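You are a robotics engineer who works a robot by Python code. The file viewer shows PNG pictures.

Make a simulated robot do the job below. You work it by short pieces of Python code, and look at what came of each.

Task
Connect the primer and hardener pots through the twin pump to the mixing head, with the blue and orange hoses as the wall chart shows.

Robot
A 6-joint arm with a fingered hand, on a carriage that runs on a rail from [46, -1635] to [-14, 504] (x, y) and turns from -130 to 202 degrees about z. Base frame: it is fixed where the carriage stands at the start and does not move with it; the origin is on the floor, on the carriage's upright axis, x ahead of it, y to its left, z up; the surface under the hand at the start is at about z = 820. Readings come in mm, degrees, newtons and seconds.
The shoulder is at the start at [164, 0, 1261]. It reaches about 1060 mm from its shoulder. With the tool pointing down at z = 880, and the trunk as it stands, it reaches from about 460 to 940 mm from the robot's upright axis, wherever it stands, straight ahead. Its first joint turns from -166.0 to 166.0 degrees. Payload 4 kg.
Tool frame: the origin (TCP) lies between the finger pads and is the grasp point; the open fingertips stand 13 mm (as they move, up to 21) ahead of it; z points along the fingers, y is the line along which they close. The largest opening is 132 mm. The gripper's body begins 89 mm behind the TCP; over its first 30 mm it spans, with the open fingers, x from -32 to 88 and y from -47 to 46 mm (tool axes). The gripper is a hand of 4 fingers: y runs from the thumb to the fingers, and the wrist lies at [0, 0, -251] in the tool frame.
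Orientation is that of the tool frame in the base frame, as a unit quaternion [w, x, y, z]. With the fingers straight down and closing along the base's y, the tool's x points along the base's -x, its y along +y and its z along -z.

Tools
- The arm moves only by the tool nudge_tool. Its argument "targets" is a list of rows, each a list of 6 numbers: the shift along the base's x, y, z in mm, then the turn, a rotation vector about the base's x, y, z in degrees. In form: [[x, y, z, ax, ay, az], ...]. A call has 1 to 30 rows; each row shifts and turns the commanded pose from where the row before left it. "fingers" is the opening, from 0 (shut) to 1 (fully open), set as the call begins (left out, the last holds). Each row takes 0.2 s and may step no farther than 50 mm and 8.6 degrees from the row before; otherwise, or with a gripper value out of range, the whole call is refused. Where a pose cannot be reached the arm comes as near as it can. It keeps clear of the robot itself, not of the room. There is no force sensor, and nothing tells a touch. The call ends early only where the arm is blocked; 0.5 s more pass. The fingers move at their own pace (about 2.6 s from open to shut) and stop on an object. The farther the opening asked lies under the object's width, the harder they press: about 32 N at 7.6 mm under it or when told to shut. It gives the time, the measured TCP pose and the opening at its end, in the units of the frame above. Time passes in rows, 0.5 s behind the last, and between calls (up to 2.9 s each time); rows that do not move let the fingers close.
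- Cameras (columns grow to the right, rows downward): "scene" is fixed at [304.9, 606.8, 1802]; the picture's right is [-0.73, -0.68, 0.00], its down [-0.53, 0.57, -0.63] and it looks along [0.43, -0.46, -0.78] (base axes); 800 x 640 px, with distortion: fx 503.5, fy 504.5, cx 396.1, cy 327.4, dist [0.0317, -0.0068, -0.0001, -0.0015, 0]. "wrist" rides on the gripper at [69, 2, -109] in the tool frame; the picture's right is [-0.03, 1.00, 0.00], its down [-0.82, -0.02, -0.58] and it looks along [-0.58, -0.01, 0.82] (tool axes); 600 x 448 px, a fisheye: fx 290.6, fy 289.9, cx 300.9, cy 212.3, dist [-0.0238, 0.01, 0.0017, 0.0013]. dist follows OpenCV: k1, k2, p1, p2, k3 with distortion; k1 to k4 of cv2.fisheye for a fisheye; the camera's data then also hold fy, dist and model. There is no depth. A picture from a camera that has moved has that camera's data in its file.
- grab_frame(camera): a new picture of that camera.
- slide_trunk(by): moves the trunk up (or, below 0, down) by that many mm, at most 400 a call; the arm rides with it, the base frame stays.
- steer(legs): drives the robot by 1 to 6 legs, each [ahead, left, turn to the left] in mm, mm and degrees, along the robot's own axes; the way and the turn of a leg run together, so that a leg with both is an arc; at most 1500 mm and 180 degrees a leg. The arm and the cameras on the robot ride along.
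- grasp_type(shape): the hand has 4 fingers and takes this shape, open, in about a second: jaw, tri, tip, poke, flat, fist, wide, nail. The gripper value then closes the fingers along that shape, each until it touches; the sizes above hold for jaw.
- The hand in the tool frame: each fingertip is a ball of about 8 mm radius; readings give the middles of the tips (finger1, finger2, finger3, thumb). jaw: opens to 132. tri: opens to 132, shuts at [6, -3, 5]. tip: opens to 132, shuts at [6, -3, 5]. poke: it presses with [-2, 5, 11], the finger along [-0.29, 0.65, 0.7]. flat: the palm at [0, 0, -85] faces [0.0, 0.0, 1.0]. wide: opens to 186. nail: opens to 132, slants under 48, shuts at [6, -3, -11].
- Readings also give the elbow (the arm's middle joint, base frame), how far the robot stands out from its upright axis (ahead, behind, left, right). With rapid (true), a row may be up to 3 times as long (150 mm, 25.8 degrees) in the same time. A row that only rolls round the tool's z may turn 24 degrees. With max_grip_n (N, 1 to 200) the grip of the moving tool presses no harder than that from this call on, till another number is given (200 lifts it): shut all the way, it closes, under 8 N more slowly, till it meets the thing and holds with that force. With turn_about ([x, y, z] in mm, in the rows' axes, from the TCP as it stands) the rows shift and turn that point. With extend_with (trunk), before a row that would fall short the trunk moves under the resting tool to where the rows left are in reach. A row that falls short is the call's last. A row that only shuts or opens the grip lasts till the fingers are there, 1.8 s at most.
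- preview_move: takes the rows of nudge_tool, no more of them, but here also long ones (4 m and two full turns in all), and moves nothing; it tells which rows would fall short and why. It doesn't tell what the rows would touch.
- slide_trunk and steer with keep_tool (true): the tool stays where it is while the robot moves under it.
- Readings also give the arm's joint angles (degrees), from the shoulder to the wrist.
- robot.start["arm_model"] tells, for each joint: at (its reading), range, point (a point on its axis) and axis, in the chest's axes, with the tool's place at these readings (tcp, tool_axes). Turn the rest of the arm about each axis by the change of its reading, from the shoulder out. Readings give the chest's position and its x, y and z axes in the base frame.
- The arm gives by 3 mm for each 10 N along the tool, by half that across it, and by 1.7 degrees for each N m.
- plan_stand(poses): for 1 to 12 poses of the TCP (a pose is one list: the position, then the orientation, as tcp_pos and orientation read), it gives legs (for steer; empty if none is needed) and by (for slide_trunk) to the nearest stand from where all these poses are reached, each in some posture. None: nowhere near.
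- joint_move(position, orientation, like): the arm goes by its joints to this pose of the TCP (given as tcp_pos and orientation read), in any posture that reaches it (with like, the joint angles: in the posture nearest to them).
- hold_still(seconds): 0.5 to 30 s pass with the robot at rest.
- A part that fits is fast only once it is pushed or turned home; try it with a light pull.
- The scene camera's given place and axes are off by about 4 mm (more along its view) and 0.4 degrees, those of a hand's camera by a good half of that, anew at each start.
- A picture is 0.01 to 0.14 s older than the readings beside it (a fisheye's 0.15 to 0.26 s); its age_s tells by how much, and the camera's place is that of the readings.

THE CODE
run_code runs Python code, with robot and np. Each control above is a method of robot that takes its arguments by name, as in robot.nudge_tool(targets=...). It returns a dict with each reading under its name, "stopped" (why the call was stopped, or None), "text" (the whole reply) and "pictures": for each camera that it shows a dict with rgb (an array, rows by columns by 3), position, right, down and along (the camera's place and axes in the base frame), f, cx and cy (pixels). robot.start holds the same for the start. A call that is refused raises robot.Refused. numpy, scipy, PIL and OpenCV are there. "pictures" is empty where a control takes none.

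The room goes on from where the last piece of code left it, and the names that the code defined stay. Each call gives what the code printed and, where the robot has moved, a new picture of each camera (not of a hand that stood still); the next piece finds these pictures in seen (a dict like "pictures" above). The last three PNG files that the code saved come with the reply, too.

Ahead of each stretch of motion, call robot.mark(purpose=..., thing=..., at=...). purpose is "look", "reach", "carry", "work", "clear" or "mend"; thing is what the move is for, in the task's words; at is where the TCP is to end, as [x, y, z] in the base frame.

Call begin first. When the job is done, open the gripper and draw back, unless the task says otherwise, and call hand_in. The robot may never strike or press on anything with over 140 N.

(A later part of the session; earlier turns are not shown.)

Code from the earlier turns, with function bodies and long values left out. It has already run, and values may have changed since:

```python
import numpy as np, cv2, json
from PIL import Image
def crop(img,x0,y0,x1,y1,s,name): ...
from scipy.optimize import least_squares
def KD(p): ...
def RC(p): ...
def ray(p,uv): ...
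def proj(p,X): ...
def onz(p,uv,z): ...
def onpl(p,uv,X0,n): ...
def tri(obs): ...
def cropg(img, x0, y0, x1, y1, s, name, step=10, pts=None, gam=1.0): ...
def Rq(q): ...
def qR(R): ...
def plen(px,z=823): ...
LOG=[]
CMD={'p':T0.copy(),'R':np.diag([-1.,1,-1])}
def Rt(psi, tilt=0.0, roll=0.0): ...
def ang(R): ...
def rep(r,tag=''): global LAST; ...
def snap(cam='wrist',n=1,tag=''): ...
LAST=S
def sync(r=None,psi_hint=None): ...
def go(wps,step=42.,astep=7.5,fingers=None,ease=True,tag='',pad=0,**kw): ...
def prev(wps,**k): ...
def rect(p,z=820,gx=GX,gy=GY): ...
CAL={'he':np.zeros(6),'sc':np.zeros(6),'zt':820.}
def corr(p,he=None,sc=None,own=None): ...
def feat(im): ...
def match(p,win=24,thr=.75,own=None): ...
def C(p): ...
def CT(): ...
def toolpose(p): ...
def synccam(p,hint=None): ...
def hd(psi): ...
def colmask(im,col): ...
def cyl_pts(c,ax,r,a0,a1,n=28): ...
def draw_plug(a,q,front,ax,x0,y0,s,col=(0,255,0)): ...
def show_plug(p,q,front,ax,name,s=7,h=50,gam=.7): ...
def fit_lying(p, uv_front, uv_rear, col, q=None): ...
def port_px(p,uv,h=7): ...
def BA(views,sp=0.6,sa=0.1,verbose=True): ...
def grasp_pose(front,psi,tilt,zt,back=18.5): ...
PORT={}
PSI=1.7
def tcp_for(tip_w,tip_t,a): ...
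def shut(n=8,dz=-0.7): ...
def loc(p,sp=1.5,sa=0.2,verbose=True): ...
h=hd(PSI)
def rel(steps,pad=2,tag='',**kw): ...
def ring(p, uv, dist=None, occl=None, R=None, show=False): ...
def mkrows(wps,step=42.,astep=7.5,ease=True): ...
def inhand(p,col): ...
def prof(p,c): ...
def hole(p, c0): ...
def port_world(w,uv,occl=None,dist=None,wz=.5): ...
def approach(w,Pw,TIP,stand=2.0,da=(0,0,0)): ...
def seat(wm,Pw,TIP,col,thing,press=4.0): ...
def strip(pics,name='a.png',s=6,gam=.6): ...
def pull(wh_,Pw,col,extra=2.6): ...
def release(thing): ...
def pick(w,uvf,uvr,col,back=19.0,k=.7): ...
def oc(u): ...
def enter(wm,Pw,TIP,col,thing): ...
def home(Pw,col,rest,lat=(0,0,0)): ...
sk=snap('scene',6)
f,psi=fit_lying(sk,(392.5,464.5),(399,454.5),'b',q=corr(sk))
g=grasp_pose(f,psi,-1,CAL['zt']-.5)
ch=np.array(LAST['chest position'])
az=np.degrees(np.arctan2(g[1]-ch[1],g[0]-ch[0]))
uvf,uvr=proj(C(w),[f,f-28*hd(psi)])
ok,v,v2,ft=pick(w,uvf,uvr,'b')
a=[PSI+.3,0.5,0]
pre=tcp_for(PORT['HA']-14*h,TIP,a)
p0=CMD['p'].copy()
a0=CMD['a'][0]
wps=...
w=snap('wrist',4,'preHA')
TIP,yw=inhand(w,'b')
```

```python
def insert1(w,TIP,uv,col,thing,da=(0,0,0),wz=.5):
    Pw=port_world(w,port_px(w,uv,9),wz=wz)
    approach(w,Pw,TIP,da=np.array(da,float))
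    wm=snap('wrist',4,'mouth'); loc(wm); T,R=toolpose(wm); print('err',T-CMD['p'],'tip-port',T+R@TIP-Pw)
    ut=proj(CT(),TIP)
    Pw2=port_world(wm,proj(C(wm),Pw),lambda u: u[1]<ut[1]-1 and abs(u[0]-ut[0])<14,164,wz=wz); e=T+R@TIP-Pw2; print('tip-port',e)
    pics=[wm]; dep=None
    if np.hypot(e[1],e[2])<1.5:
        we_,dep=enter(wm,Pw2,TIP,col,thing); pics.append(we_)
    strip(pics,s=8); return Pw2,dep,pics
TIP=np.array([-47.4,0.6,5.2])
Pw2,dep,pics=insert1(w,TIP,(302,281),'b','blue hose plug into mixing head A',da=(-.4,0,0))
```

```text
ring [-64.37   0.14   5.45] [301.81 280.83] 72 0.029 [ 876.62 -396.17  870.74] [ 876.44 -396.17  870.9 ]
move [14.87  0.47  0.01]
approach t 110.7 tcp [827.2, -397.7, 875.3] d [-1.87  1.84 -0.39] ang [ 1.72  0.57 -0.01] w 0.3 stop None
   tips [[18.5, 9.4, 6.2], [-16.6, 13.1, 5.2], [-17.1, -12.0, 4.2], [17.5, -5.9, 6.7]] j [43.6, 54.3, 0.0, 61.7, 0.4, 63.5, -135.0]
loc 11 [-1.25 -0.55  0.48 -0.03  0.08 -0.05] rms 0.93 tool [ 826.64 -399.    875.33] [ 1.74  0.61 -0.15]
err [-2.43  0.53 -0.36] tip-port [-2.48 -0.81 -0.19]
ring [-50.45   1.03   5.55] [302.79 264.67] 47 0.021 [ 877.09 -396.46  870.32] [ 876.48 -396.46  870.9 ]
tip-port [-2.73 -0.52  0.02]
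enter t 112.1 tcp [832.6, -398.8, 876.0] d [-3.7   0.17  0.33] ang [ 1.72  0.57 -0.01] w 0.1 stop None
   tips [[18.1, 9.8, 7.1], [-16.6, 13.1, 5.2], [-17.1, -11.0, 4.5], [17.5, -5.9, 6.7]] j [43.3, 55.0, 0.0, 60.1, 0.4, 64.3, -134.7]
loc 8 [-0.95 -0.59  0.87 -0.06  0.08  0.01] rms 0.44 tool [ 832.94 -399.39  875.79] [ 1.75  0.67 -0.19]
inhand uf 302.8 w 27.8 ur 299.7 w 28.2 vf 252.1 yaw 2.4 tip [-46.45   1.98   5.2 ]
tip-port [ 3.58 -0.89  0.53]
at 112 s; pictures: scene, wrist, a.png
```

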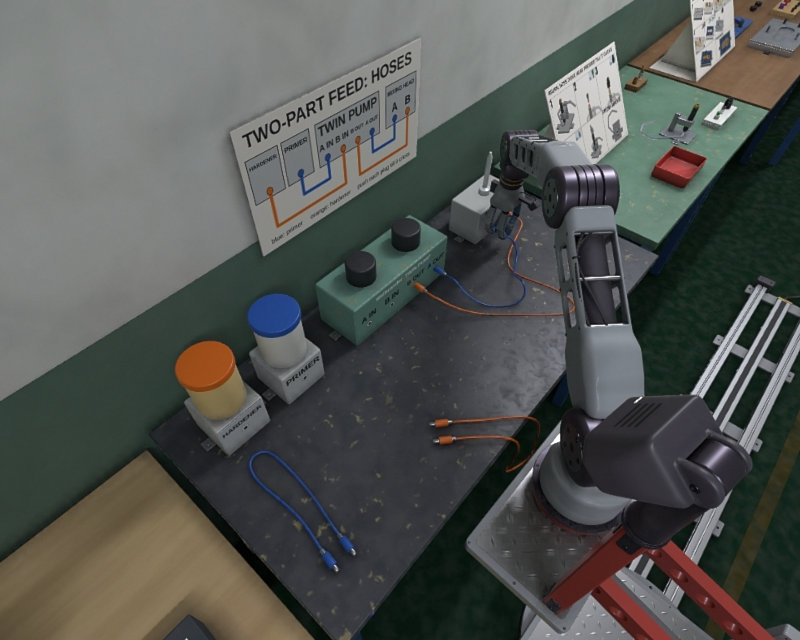

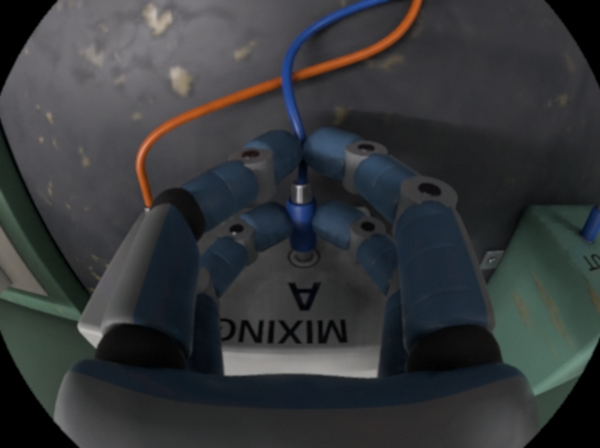

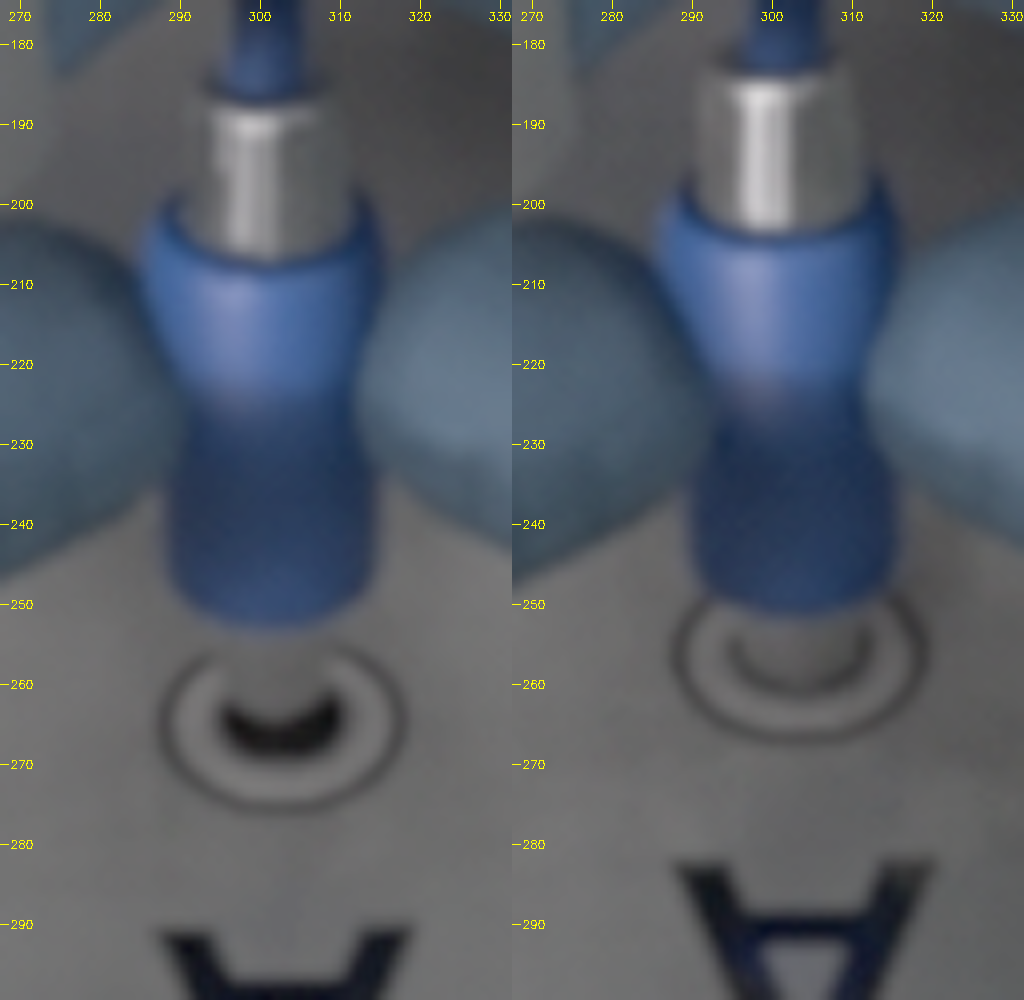

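```python
PORT['HA']=Pw2
wh_,d=home(Pw2,'b',13.2,(0,.8,-.3)); pics=[wh_]
if d>11: pics.append(pull(wh_,Pw2,'b',extra=0.5))
strip(pics,s=8)
```

```text
home t 114.0 tcp [838.8, -399.7, 875.3] d [-10.7   -1.92  -0.07] ang [ 1.83 -0.    0.  ] w 0.1 stop None
   tips [[17.6, 7.0, 5.6], [-18.6, 13.3, 3.1], [-17.8, -10.3, 3.7], [18.7, -4.2, 5.4]] j [42.9, 56.4, 0.0, 57.3, 0.0, 66.4, -134.2]
loc 8 [-0.09 -0.23 -0.47 -0.08  0.05  0.  ] rms 0.51 tool [ 838.51 -399.88  875.45] [ 1.87 -0.06  0.1 ]
inhand uf 303.7 w 27.0 ur 300.0 w 28.1 vf 250.2 yaw 3.2 tip [-45.03   2.51   5.2 ]
depth 6.660339990235706 lag 11.04344323267424
at 114 s; pictures: scene, wrist, a.png
```

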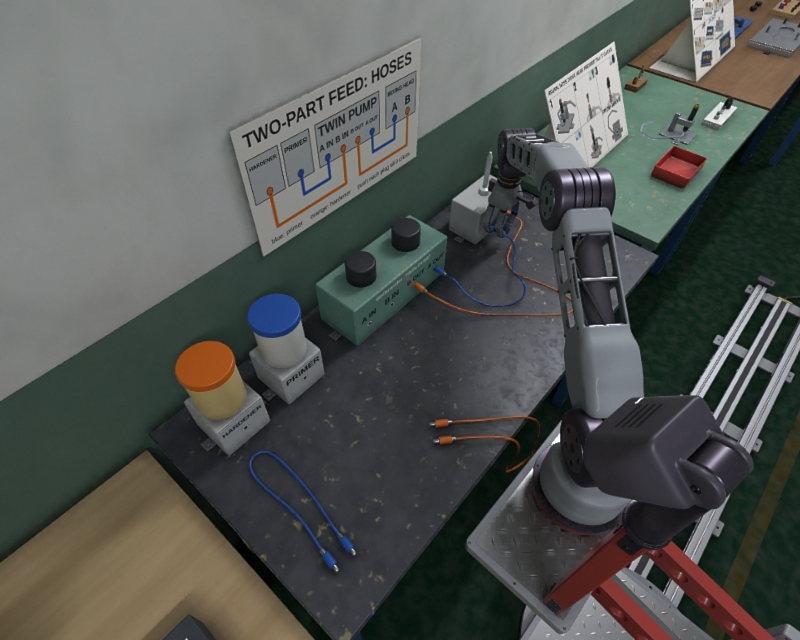

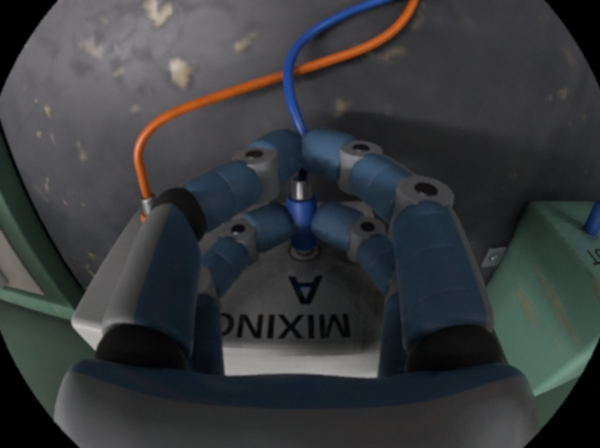

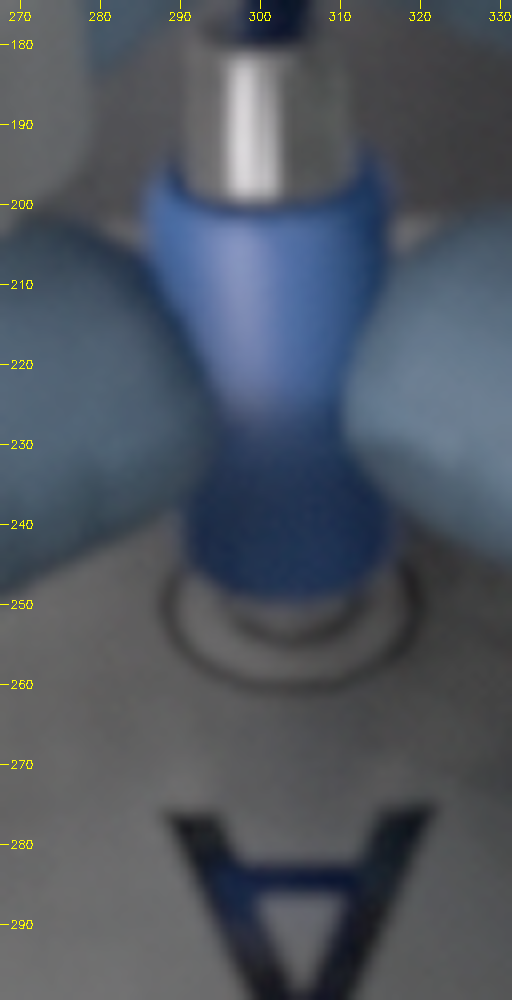

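```python
wh2=snap('wrist',8,'stuck'); wh2['own']=wh_['own']
ms=[p for p in LOG if p['tag']=='mouth'][-1]
Image.fromarray(np.hstack([cropg(x['rgb'],272,140,332,270,9,None,10,gam=.55) for x in (ms,wh2)])).save('a.png')
c,n,e=ring(wh2,(304.2,250.3),156,lambda u:u[1]<246); T,R=toolpose(wh2); print(c,proj(CT(),c),n,e,T+R@c,R.T@(Pw2-T))
sk=snap('scene',8); cropg(sk['rgb'],470,190,540,260,14,'b.png',10,gam=.6);
```

```text
[-38.46   1.95   5.09] [304.02 249.76] 44 0.023789854662142673 [ 876.88 -396.67  870.32] [-38.37   2.17   4.8 ]
at 114 s; pictures: a.png, b.png
```

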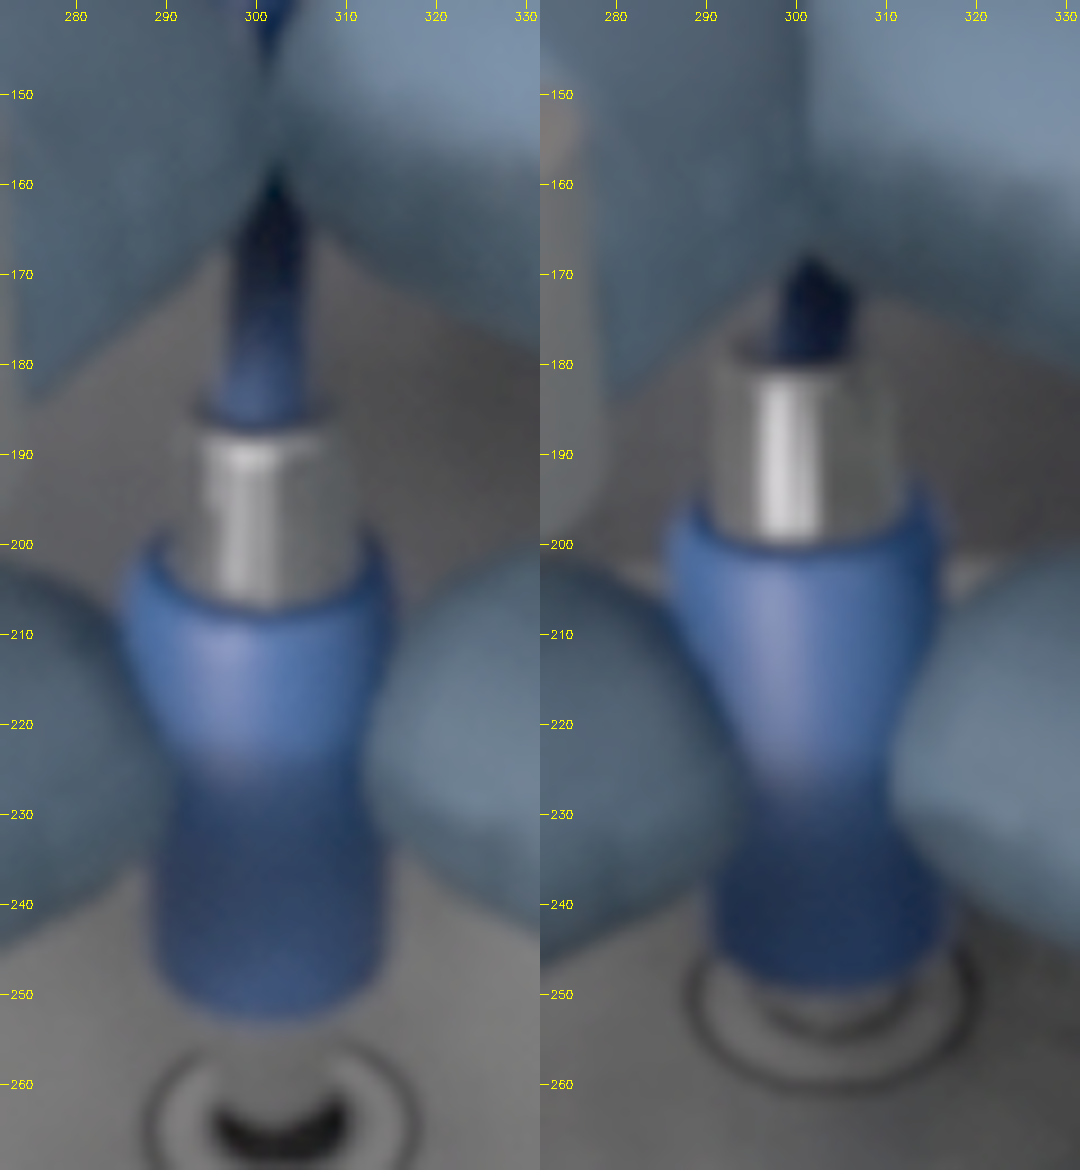

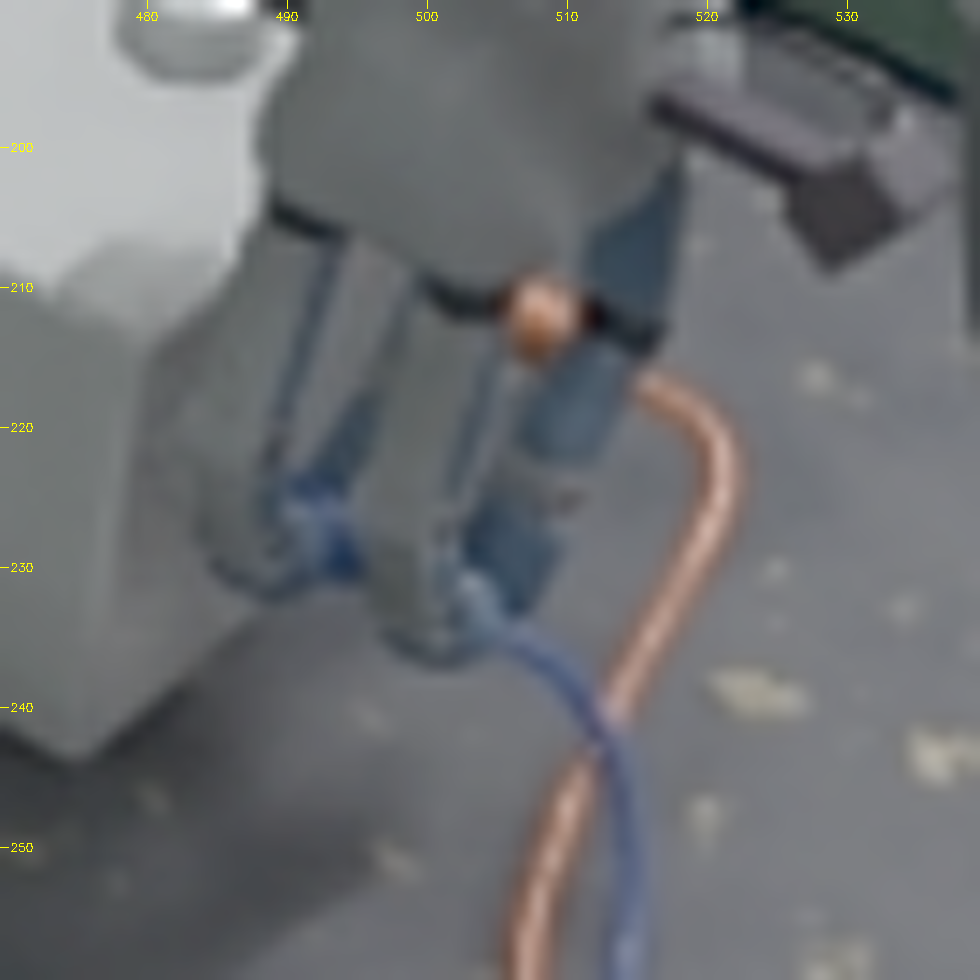

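```python
robot.mark(purpose='mend',thing='blue hose plug in mixing head A',at=[834,-399,870])
rel([-4.5*h,-4*h],pad=1,max_grip_n=8,fingers=0.0,tag='ease')
rel([[0,0,0]],pad=1,fingers=0.16,tag='loosen')
rel([-1.5*h+[0,.3,-2.5],-1.5*h+[0,.3,-1.8],-.6*h+[0,0,-.7]],pad=3,tag='shift')
w=snap('wrist',6,'regrip'); loc(w); T,R=toolpose(w); print(T-CMD['p'],R.T@(Pw2-T))
cropg(w['rgb'],255,140,345,285,8,'a.png',10,gam=.55);
```

```text
ease t 115.0 tcp [838.9, -398.9, 876.4] d [-2.1  -0.87  1.03] ang [1.83 0.46 0.11] w 0.1 stop None
   tips [[17.4, 7.8, 6.0], [-18.2, 13.6, 4.4], [-18.4, -10.3, 4.0], [19.8, -5.1, 5.9]] j [43.0, 55.8, 0.0, 58.5, 0.3, 65.4, -134.4]
loosen t 116.3 tcp [838.4, -398.3, 873.6] d [-2.6  -0.27 -1.77] ang [ 1.72  0.34 -0.01] w 22.1 stop None
   tips [[18.5, 19.0, 5.4], [-17.3, 19.0, 5.2], [-18.1, -17.3, 4.7], [19.2, -18.6, 5.6]] j [42.9, 56.0, 0.0, 58.3, 0.3, 65.4, -134.3]
shift t 117.6 tcp [835.2, -397.6, 869.8] d [-2.2  -0.06 -0.57] ang [ 1.72  0.34 -0.01] w 22.0 stop None
   tips [[18.5, 19.0, 5.4], [-17.3, 19.0, 5.2], [-18.1, -17.3, 4.7], [19.2, -18.6, 5.6]] j [43.1, 55.7, 0.0, 59.8, 0.3, 64.2, -134.4]
loc 8 [-0.78 -0.75  0.22 -0.06  0.07 -0.04] rms 0.35 tool [ 835.08 -398.03  868.93] [ 1.75  0.33 -0.11]
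[-2.33 -0.49 -1.44] [-41.74   0.29  -1.44]
at 118 s; pictures: scene, wrist, a.png
```

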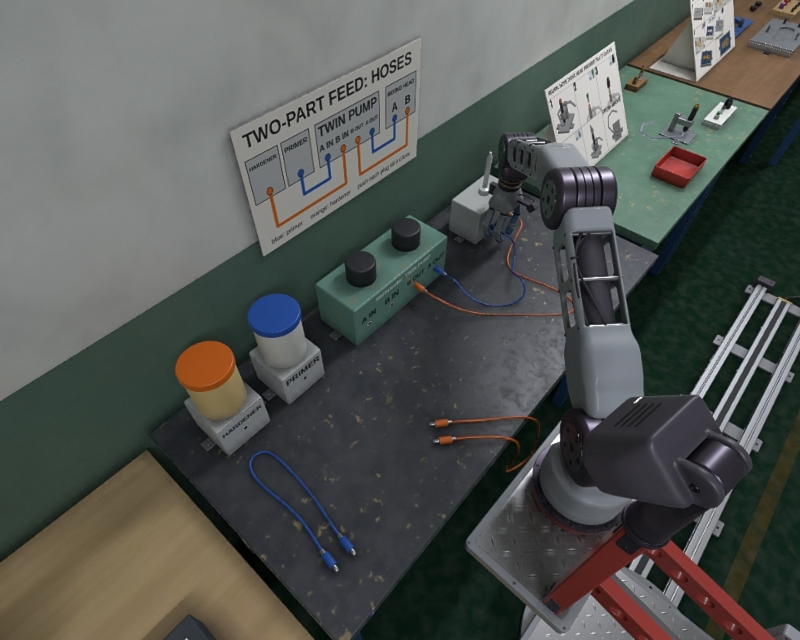

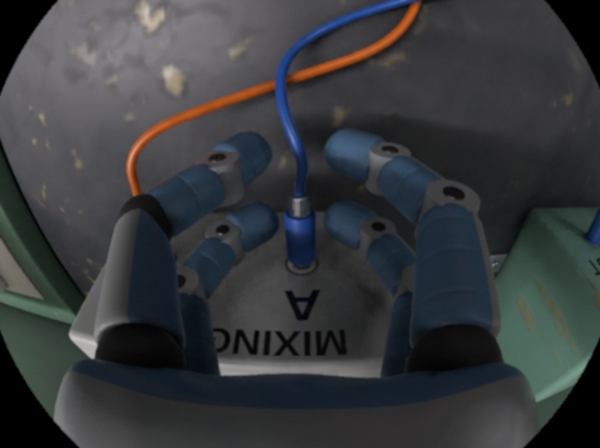

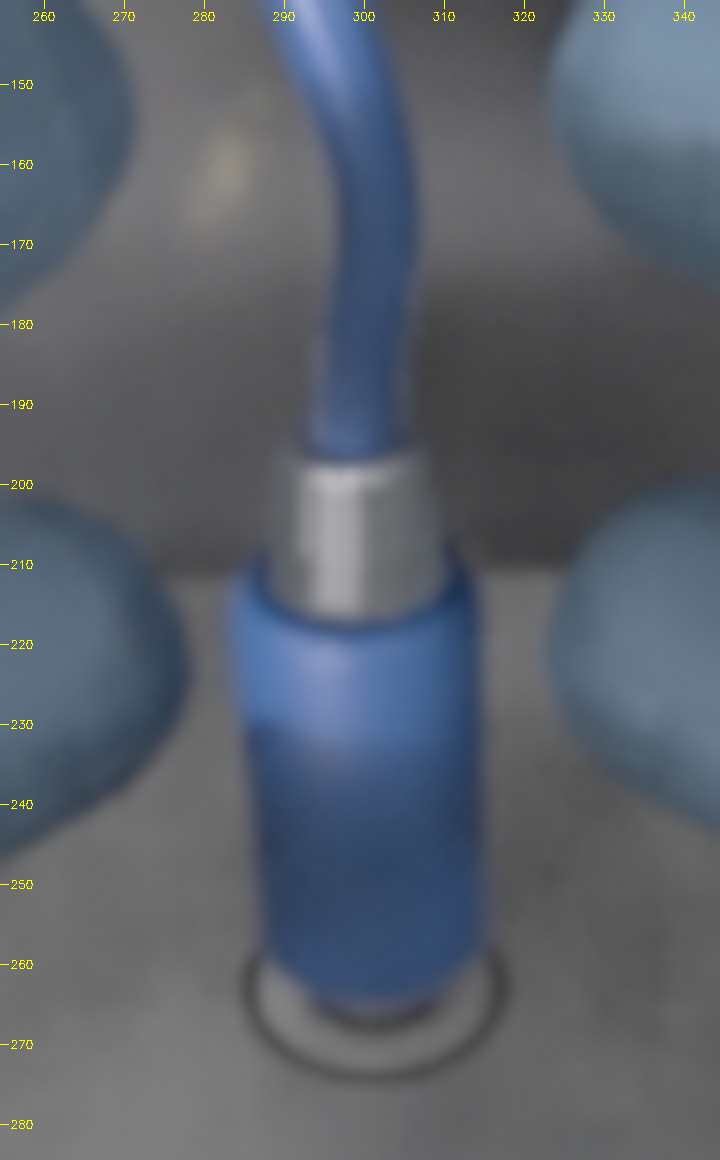

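```python
ct=CT()
def refpts():
    o=[]
    for v_,r_ in ((252.0,6.6),(206.0,5.2),(186.5,4.0)):
        X=onpl(ct,(300,v_),[0,0,5.2-r_],[0,0,1]); o.append((X[0]+34.6,r_))
    return o
RP=refpts(); print(RP)
def cant(c,vs):
    def res(x):
        th=np.radians(x[1]); ax=np.array([np.cos(th),0,np.sin(th)]); up=np.array([np.sin(th),0,-np.cos(th)]); F=c+x[0]*ax
        return np.array([proj(ct,F+l*ax+r_*up)[1] for l,r_ in RP])-vs
    s=least_squares(res,[3,0]); return s.x,s.fun
c,n,e=ring(w,(301.3,263),156,lambda u:u[1]<259); print(c,n,e,cant(c,np.array([265,217.7,197.3])))
print(cant(np.array([-38.46,1.95,5.09]),np.array([250,200.4,180.6])))
```

```text
[(np.float64(0.649335780228661), 6.6), (np.float64(28.04512951918384), 5.2), (np.float64(37.64128496183526), 4.0)]
[-42.21   0.45  -0.96] 44 0.021582254588067507 (array([3.49, 4.57]), array([ 0.02, -0.25,  0.22]))
(array([4.02, 6.72]), array([-0.  ,  0.12, -0.11]))
at 118 s; pictures: none, as the robot has not moved
```

```python
rel([.5*h+[0,0,2.2],.5*h+[0,0,1.2],[0,0,.3]],pad=1,tag='up')
robot.nudge_tool(targets=[[0]*6],fingers=0.0,max_grip_n=8)
rel([[0,0,1.0],[0,0,.7]],pad=3,tag='level')
w=snap('wrist',6,'level'); loc(w); T,R=toolpose(w); print(T-CMD['p'],R.T@(Pw2-T))
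cropg(w['rgb'],255,140,345,285,8,'a.png',10,gam=.55);
```

```text
up t 118.6 tcp [836.8, -396.7, 874.2] d [-1.6   0.81  0.13] ang [ 1.72  0.34 -0.01] w 22.0 stop None
   tips [[18.5, 19.0, 5.4], [-17.3, 19.0, 5.2], [-18.1, -17.3, 4.7], [19.2, -18.6, 5.6]] j [43.0, 55.6, 0.0, 59.3, 0.3, 64.9, -134.3]
level t 121.4 tcp [836.5, -395.8, 874.6] d [-1.9   1.71 -1.17] ang [1.72 0.12 0.11] w 0.0 stop None
   tips [[18.8, 9.5, 6.7], [-17.8, 11.7, 5.8], [-18.2, -13.6, 4.6], [18.6, -7.5, 6.3]] j [43.0, 55.6, 0.0, 59.1, 0.2, 65.1, -134.2]
loc 8 [-0.54  0.26  1.28 -0.12  0.05 -0.03] rms 0.54 tool [ 836.52 -397.53  874.62] [ 1.74  0.28 -0.11]
[-1.88 -0.02 -1.15] [-40.26  -0.15   4.21]
at 121 s; pictures: scene, wrist, a.png
```

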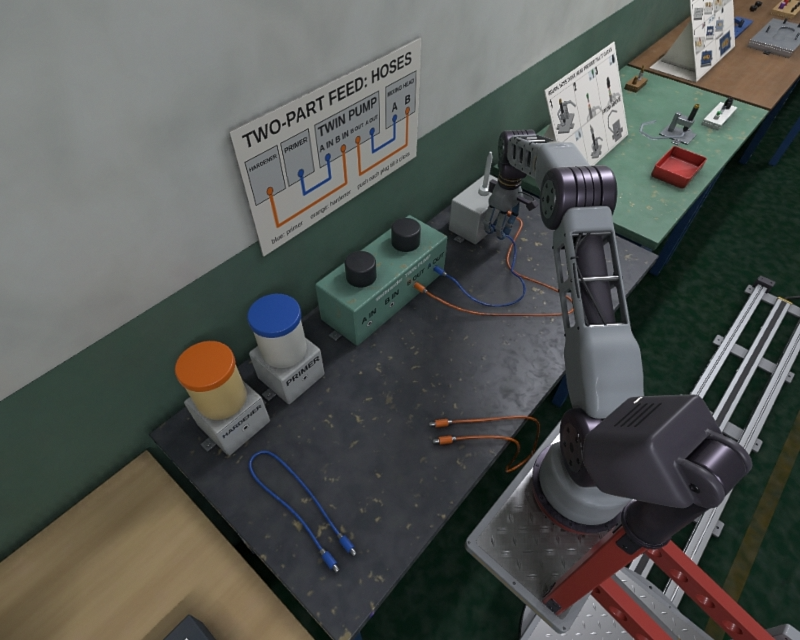

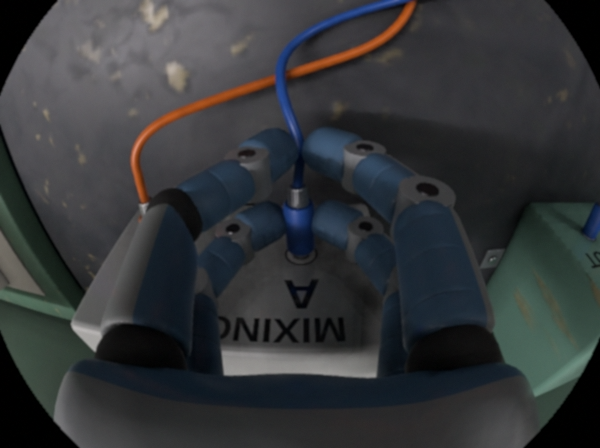

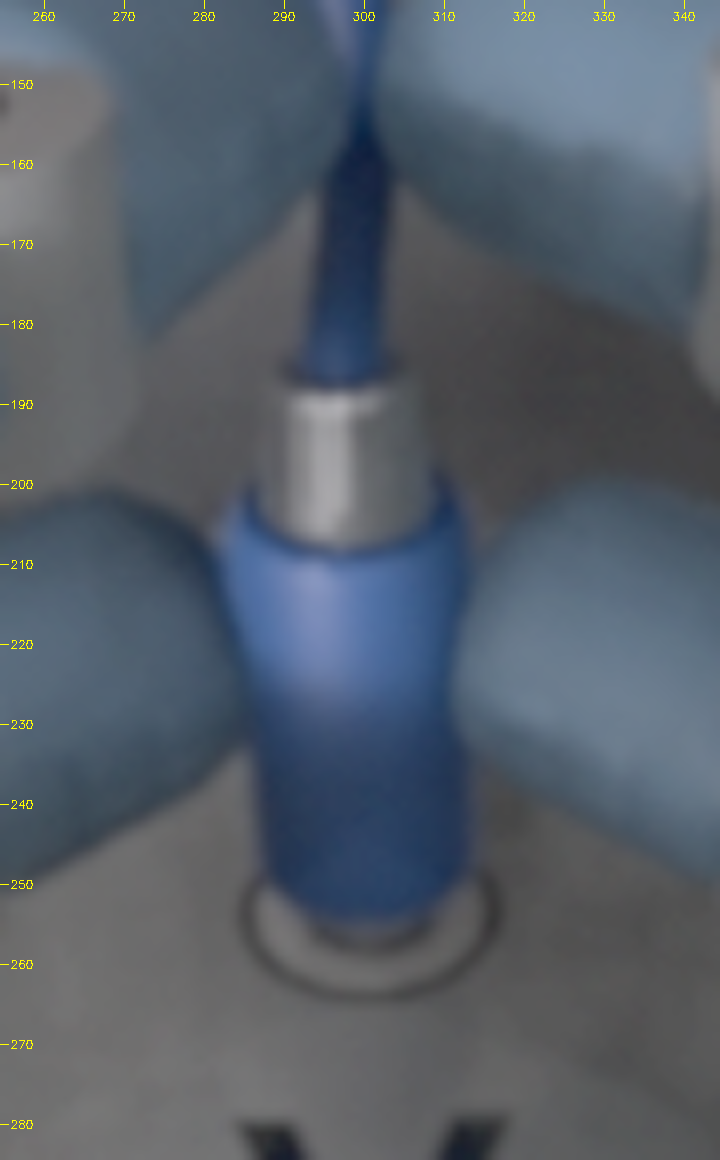

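```python
c,n,e=ring(w,(300.7,253.3),156,lambda u:u[1]<250); x,_=cant(c,np.array([254.8,208.5,188])); print(c,x)
dz=float(np.clip(22*np.radians(x[1]),0,1.3))
rel([[0,.4,dz]],pad=0,tag='lvl')
wh_,d=home(Pw2,'b',x[0]+6.0,(0,1.2,0)); pics=[wh_]
if d>11: pics.append(pull(wh_,Pw2,'b',extra=0.5))
strip(pics,s=8)
```

```text
[-40.37   0.16   4.46] [3.95 2.67]
lvl t 121.6 tcp [836.5, -395.8, 874.6] d [-1.9   1.31 -2.2 ] ang [1.72 0.23 0.11] w 0.0 stop None
   tips [[18.8, 9.5, 6.7], [-17.8, 11.7, 5.8], [-18.2, -13.6, 4.6], [18.6, -7.5, 6.3]] j [43.0, 55.6, 0.0, 59.1, 0.2, 65.1, -134.2]
home t 123.1 tcp [842.3, -395.6, 874.9] d [-6.04  0.01 -1.9 ] ang [ 1.6 -0.   0. ] w 0.0 stop None
   tips [[18.3, 9.4, 5.5], [-18.0, 11.1, 4.1], [-18.2, -13.6, 4.6], [19.1, -6.8, 5.7]] j [42.5, 56.4, 0.0, 57.4, 0.0, 66.2, -133.6]
loc 9 [-0.54 -0.11  1.11 -0.09  0.06  0.01] rms 0.73 tool [ 842.23 -396.79  874.71] [ 1.66 -0.08 -0.1 ]
inhand uf 299.4 w 28.4 ur 296.9 w 30.3 vf 254.6 yaw 1.4 tip [-48.24  -0.02   5.2 ]
depth 13.682238487966229 lag 6.150412198821753
pull t 124.4 tcp [841.1, -395.2, 876.5] d [-0.6   0.61 -0.3 ] ang [ 1.49  0.34 -0.12] w 0.0 stop None
   tips [[18.2, 9.5, 7.1], [-18.0, 11.1, 4.1], [-18.0, -13.2, 6.2], [19.0, -7.4, 7.2]] j [42.6, 55.8, 0.0, 58.5, 0.1, 65.4, -133.8]
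loc 8 [-0.67  0.15  0.73 -0.13  0.06 -0.01] rms 0.61 tool [ 841.28 -395.65  875.62] [ 1.66  0.32 -0.17]
inhand uf 297.5 w 28.5 ur 295.1 w 29.6 vf 254.5 yaw 0.9 tip [-48.17  -1.14   5.2 ]
depth 12.73006218257694 lag 0.4146439111210262
at 124 s; pictures: scene, wrist, a.png
```

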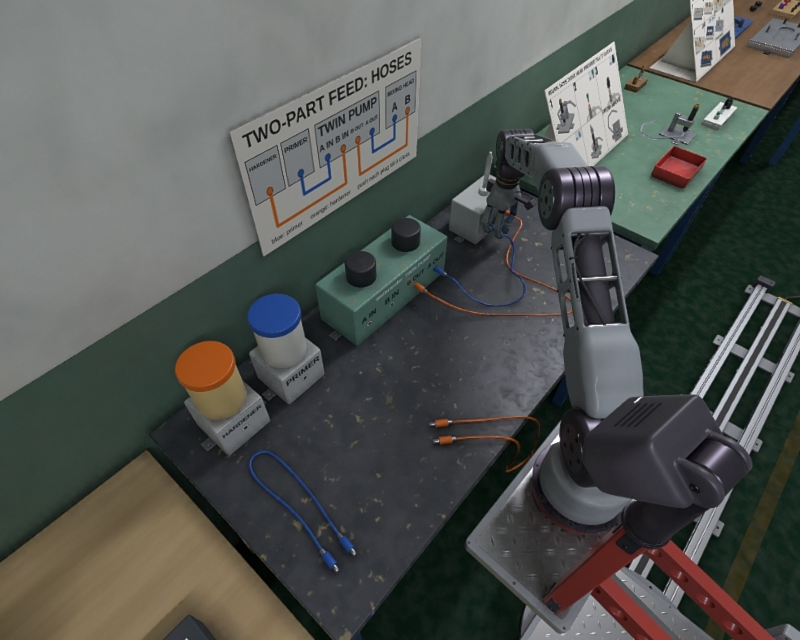

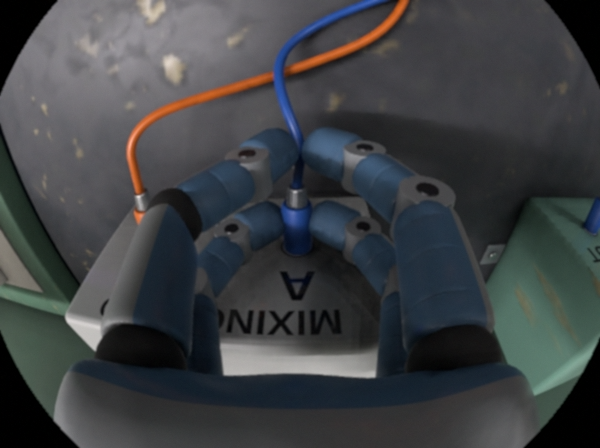

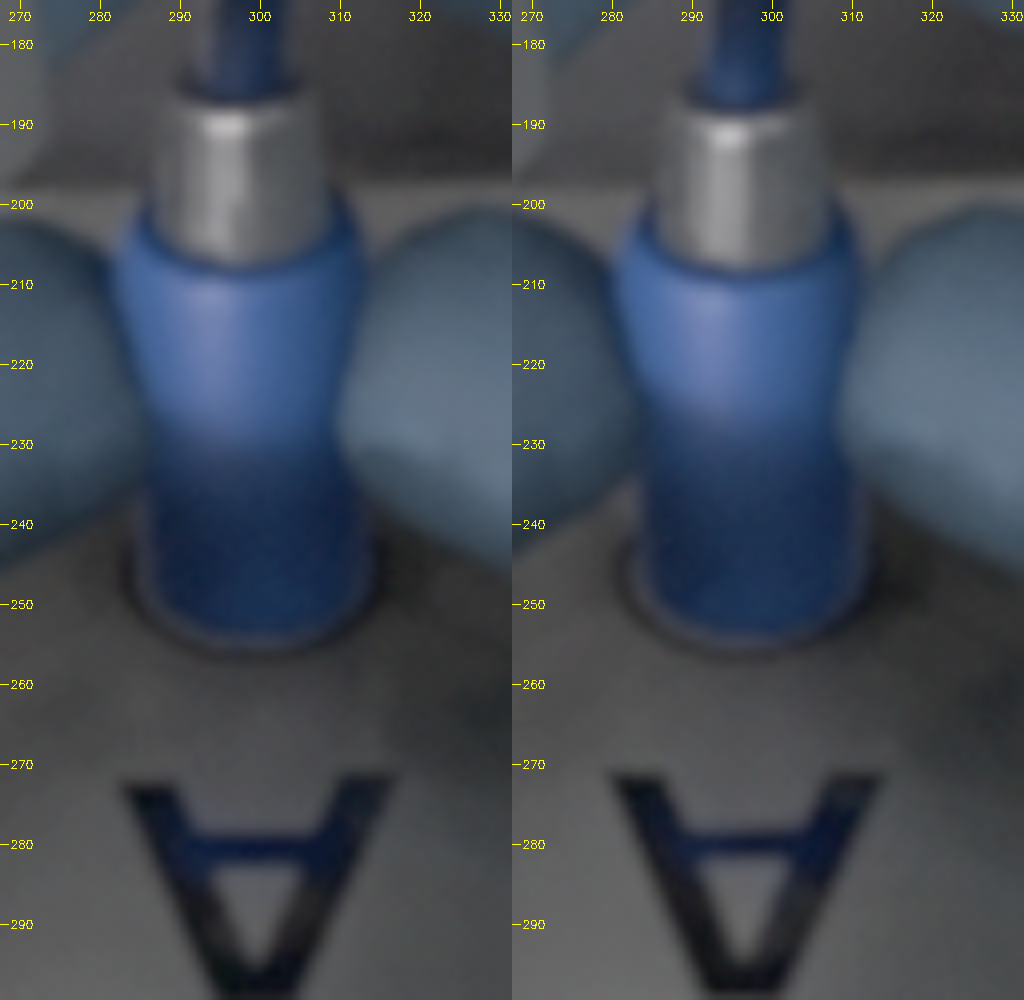

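```python
rel([-1.5*h+[0,-.6,0]],pad=3,tag='pull')
w=snap('wrist',4,'pull'); loc(w); T,R=toolpose(w); print((CMD['p']-T)@h); strip([pics[-1],w],s=8)
sk=snap('scene',6)
B2=fit_lying(sk,(351,548.5),(341,537),'b',q=corr(sk)); B1=fit_lying(sk,(333.5,565),(324,552.5),'b',q=corr(sk)); print(B2,B1)
Image.fromarray(np.hstack([show_plug(sk,corr(sk),f_,hd(p_),None,10,25) for f_,p_ in (B2,B1)])).save('b.png')
```

```text
pull t 125.3 tcp [840.9, -395.5, 876.3] d [ 0.7   0.96 -0.5 ] ang [ 1.72  0.46 -0.12] w 0.0 stop None
   tips [[18.2, 9.5, 7.1], [-18.0, 11.1, 4.1], [-18.0, -13.2, 6.2], [19.0, -7.4, 7.2]] j [42.6, 55.7, 0.0, 58.6, 0.2, 65.3, -134.0]
loc 8 [-0.69  0.14  0.78 -0.13  0.06 -0.02] rms 0.56 tool [ 840.94 -395.9   875.59] [ 1.75  0.42 -0.14]
-0.7571271906439387
(array([538.76, 461.97, 828.79]), np.float64(175.49843062897497)) (array([541.53, 501.54, 828.79]), np.float64(173.53033298902852))
at 125 s; pictures: scene, wrist, a.png, b.png
```

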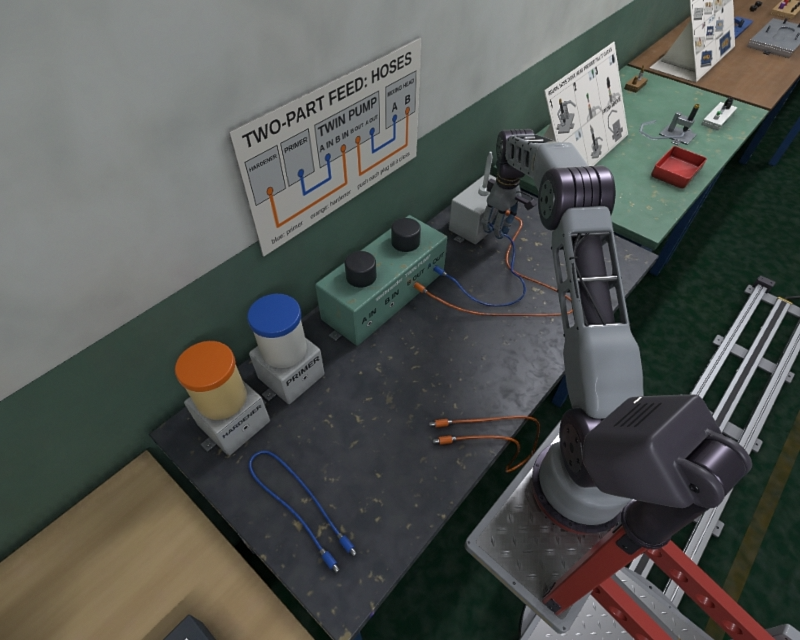

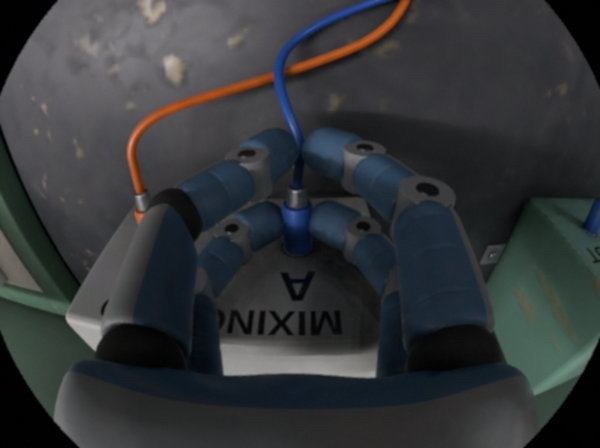

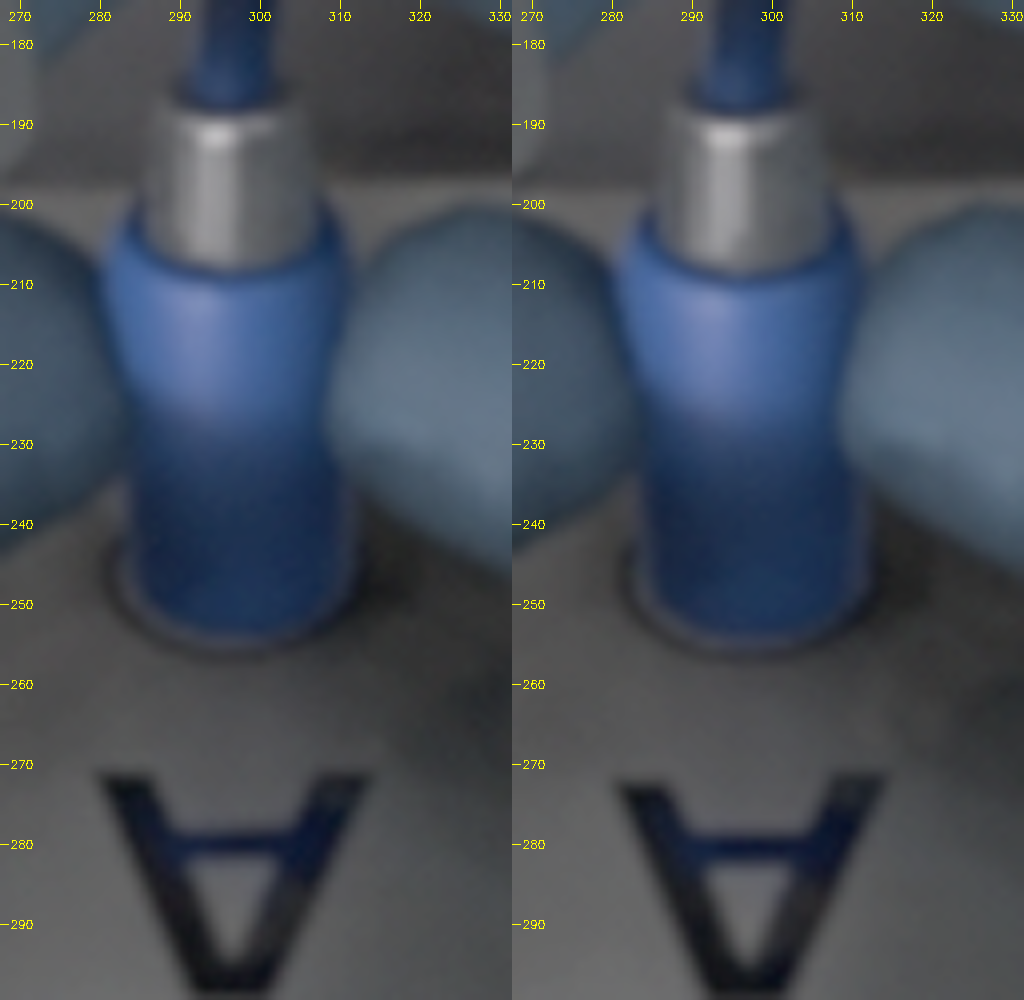

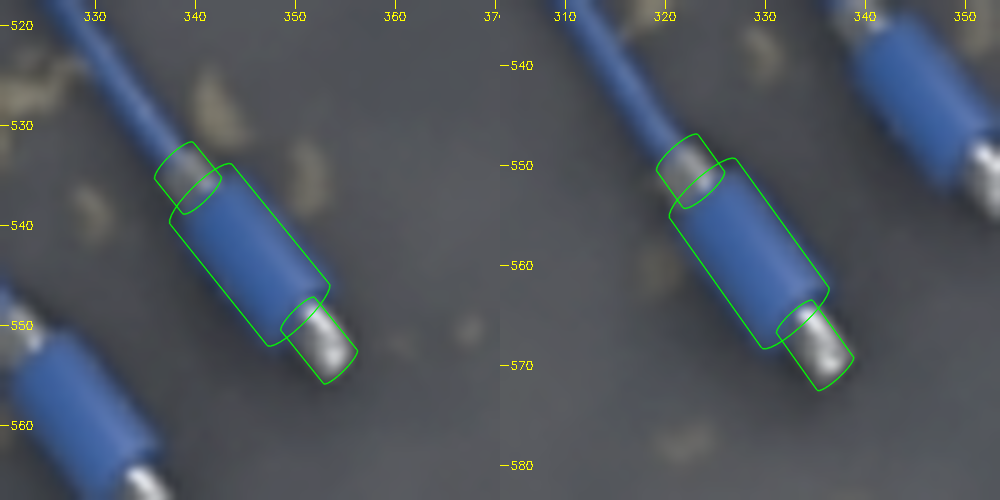

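```python
def release(thing,fw=2.0):
    p0=CMD['p'].copy(); robot.mark(purpose='clear',thing=thing,at=[round(x) for x in p0+[-30,0,60]])
    return rel([fw*h,[0,0,0],[0,0,0]],pad=1,fingers=0.2,tag='open')
release('blue hose plug in mixing head A',2.5)
f,psi=B2; psi-=360; g=grasp_pose(f,psi,-1,CAL['zt']-.5); print(g)
robot.mark(purpose='reach',thing='second blue hose',at=[round(v) for v in g])
p0=CMD['p'].copy()
r=go([(p0+[-8,0,30],[1,0,0]),(p0+[-50,30,80],[-12,0,0]),([700,-130,975],[-55,0,0]),([640,160,975],[-115,0,0]),(g+[12,-45,80],[psi+14,-1,0]),(g+[0,0,36],[psi,-1,0])],step=46,astep=8.4,pad=2)
w=snap('wrist',4,'hover b2'); loc(w); print('err',toolpose(w)[0]-CMD['p'])
cropg(w['rgb'],200,80,400,300,4,'b.png',20,gam=.7)
uvf,uvr=proj(C(w),[f,f-28*hd(psi)])
ok,v,v2,ft=pick(w,uvf,uvr,'b',back=20)
if ok: TIP,yw=inhand(v2,'b'); loc(v2)
```

```text
open t 126.3 tcp [840.1, -396.1, 876.8] d [-2.6   0.28  0.  ] ang [ 1.72  0.46 -0.01] w 27.7 stop None
   tips [[19.0, 22.1, 4.8], [-18.2, 22.4, 4.9], [-17.7, -21.2, 4.5], [19.3, -22.6, 5.1]] j [42.7, 55.7, 0.0, 58.5, 0.3, 65.5, -134.1]
[575.05 459.11 834.2 ]
 t 132.3 tcp [574.8, 460.3, 872.0] d [-0.25  1.19  1.8 ] ang [175.87  -1.04   0.31] w 27.4 stop None
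   tips [[17.9, 21.0, 5.4], [-18.2, 22.4, 4.9], [-17.7, -21.2, 4.5], [18.9, -20.8, 5.1]] j [-52.7, 24.2, 0.0, 121.6, -1.7, 33.8, 148.8]
 t 132.6 tcp [574.8, 460.2, 872.0] d [-0.25  1.09  1.8 ] ang [175.87  -1.04   0.31] w 27.4 stop None
   tips [[17.9, 21.0, 5.4], [-18.2, 22.4, 4.9], [-17.7, -21.2, 4.5], [18.9, -20.8, 5.1]] j [-52.7, 24.2, 0.0, 121.6, -1.7, 33.8, 148.8]
loc 6 [ 0.74 -0.92  0.08 -0.01 -0.04  0.  ] rms 0.34 tool [574.59 458.92 870.86] [175.76  -1.03   0.17]
err [-0.46 -0.2   0.66]
plug [536.82 462.36 828.79] -184.7391304024402
down t 134.3 tcp [573.6, 461.1, 834.8] d [-1.32  1.73  1.16] ang [175.3   -0.93   0.19] w 27.4 stop None
   tips [[17.9, 21.0, 5.4], [-18.2, 22.4, 4.9], [-17.7, -21.2, 4.5], [18.9, -20.8, 5.1]] j [-52.7, 28.5, 0.0, 122.1, -1.9, 29.1, 149.5]
few 3
in tool [-37.51   1.25   3.98] -0.09032629059251462
shut t 136.0 tcp [573.6, 461.3, 834.9] d [-1.32  1.93  1.66] ang [175.18  -1.04   0.07] w 3.8 stop None
   tips [[17.8, 6.7, 6.6], [-17.8, 12.7, 5.0], [-18.4, -13.7, 4.4], [18.8, -10.1, 5.9]] j [-52.8, 28.4, 0.0, 122.2, -2.1, 28.9, 149.9]
shut t 136.4 tcp [573.7, 461.6, 834.8] d [-1.22  2.23  1.56] ang [175.3   -1.15   0.07] w 3.5 stop None
   tips [[17.8, 6.7, 6.6], [-18.2, 11.7, 4.8], [-18.4, -13.7, 4.4], [18.8, -10.1, 5.9]] j [-52.8, 28.4, 0.0, 122.2, -2.1, 28.8, 149.9]
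inhand uf 299.6 w 28.6 ur 299.3 w 28.7 vf 258.7 yaw -1.3 tip [-51.24  -0.67   5.2 ]
loc 4 [-0.66 -0.2   0.6  -0.03  0.05 -0.08] rms 0.3 tool [574.85 460.39 834.35] [175.31  -1.13   0.14]
at 136 s; pictures: scene, wrist, b.png, a.png
```

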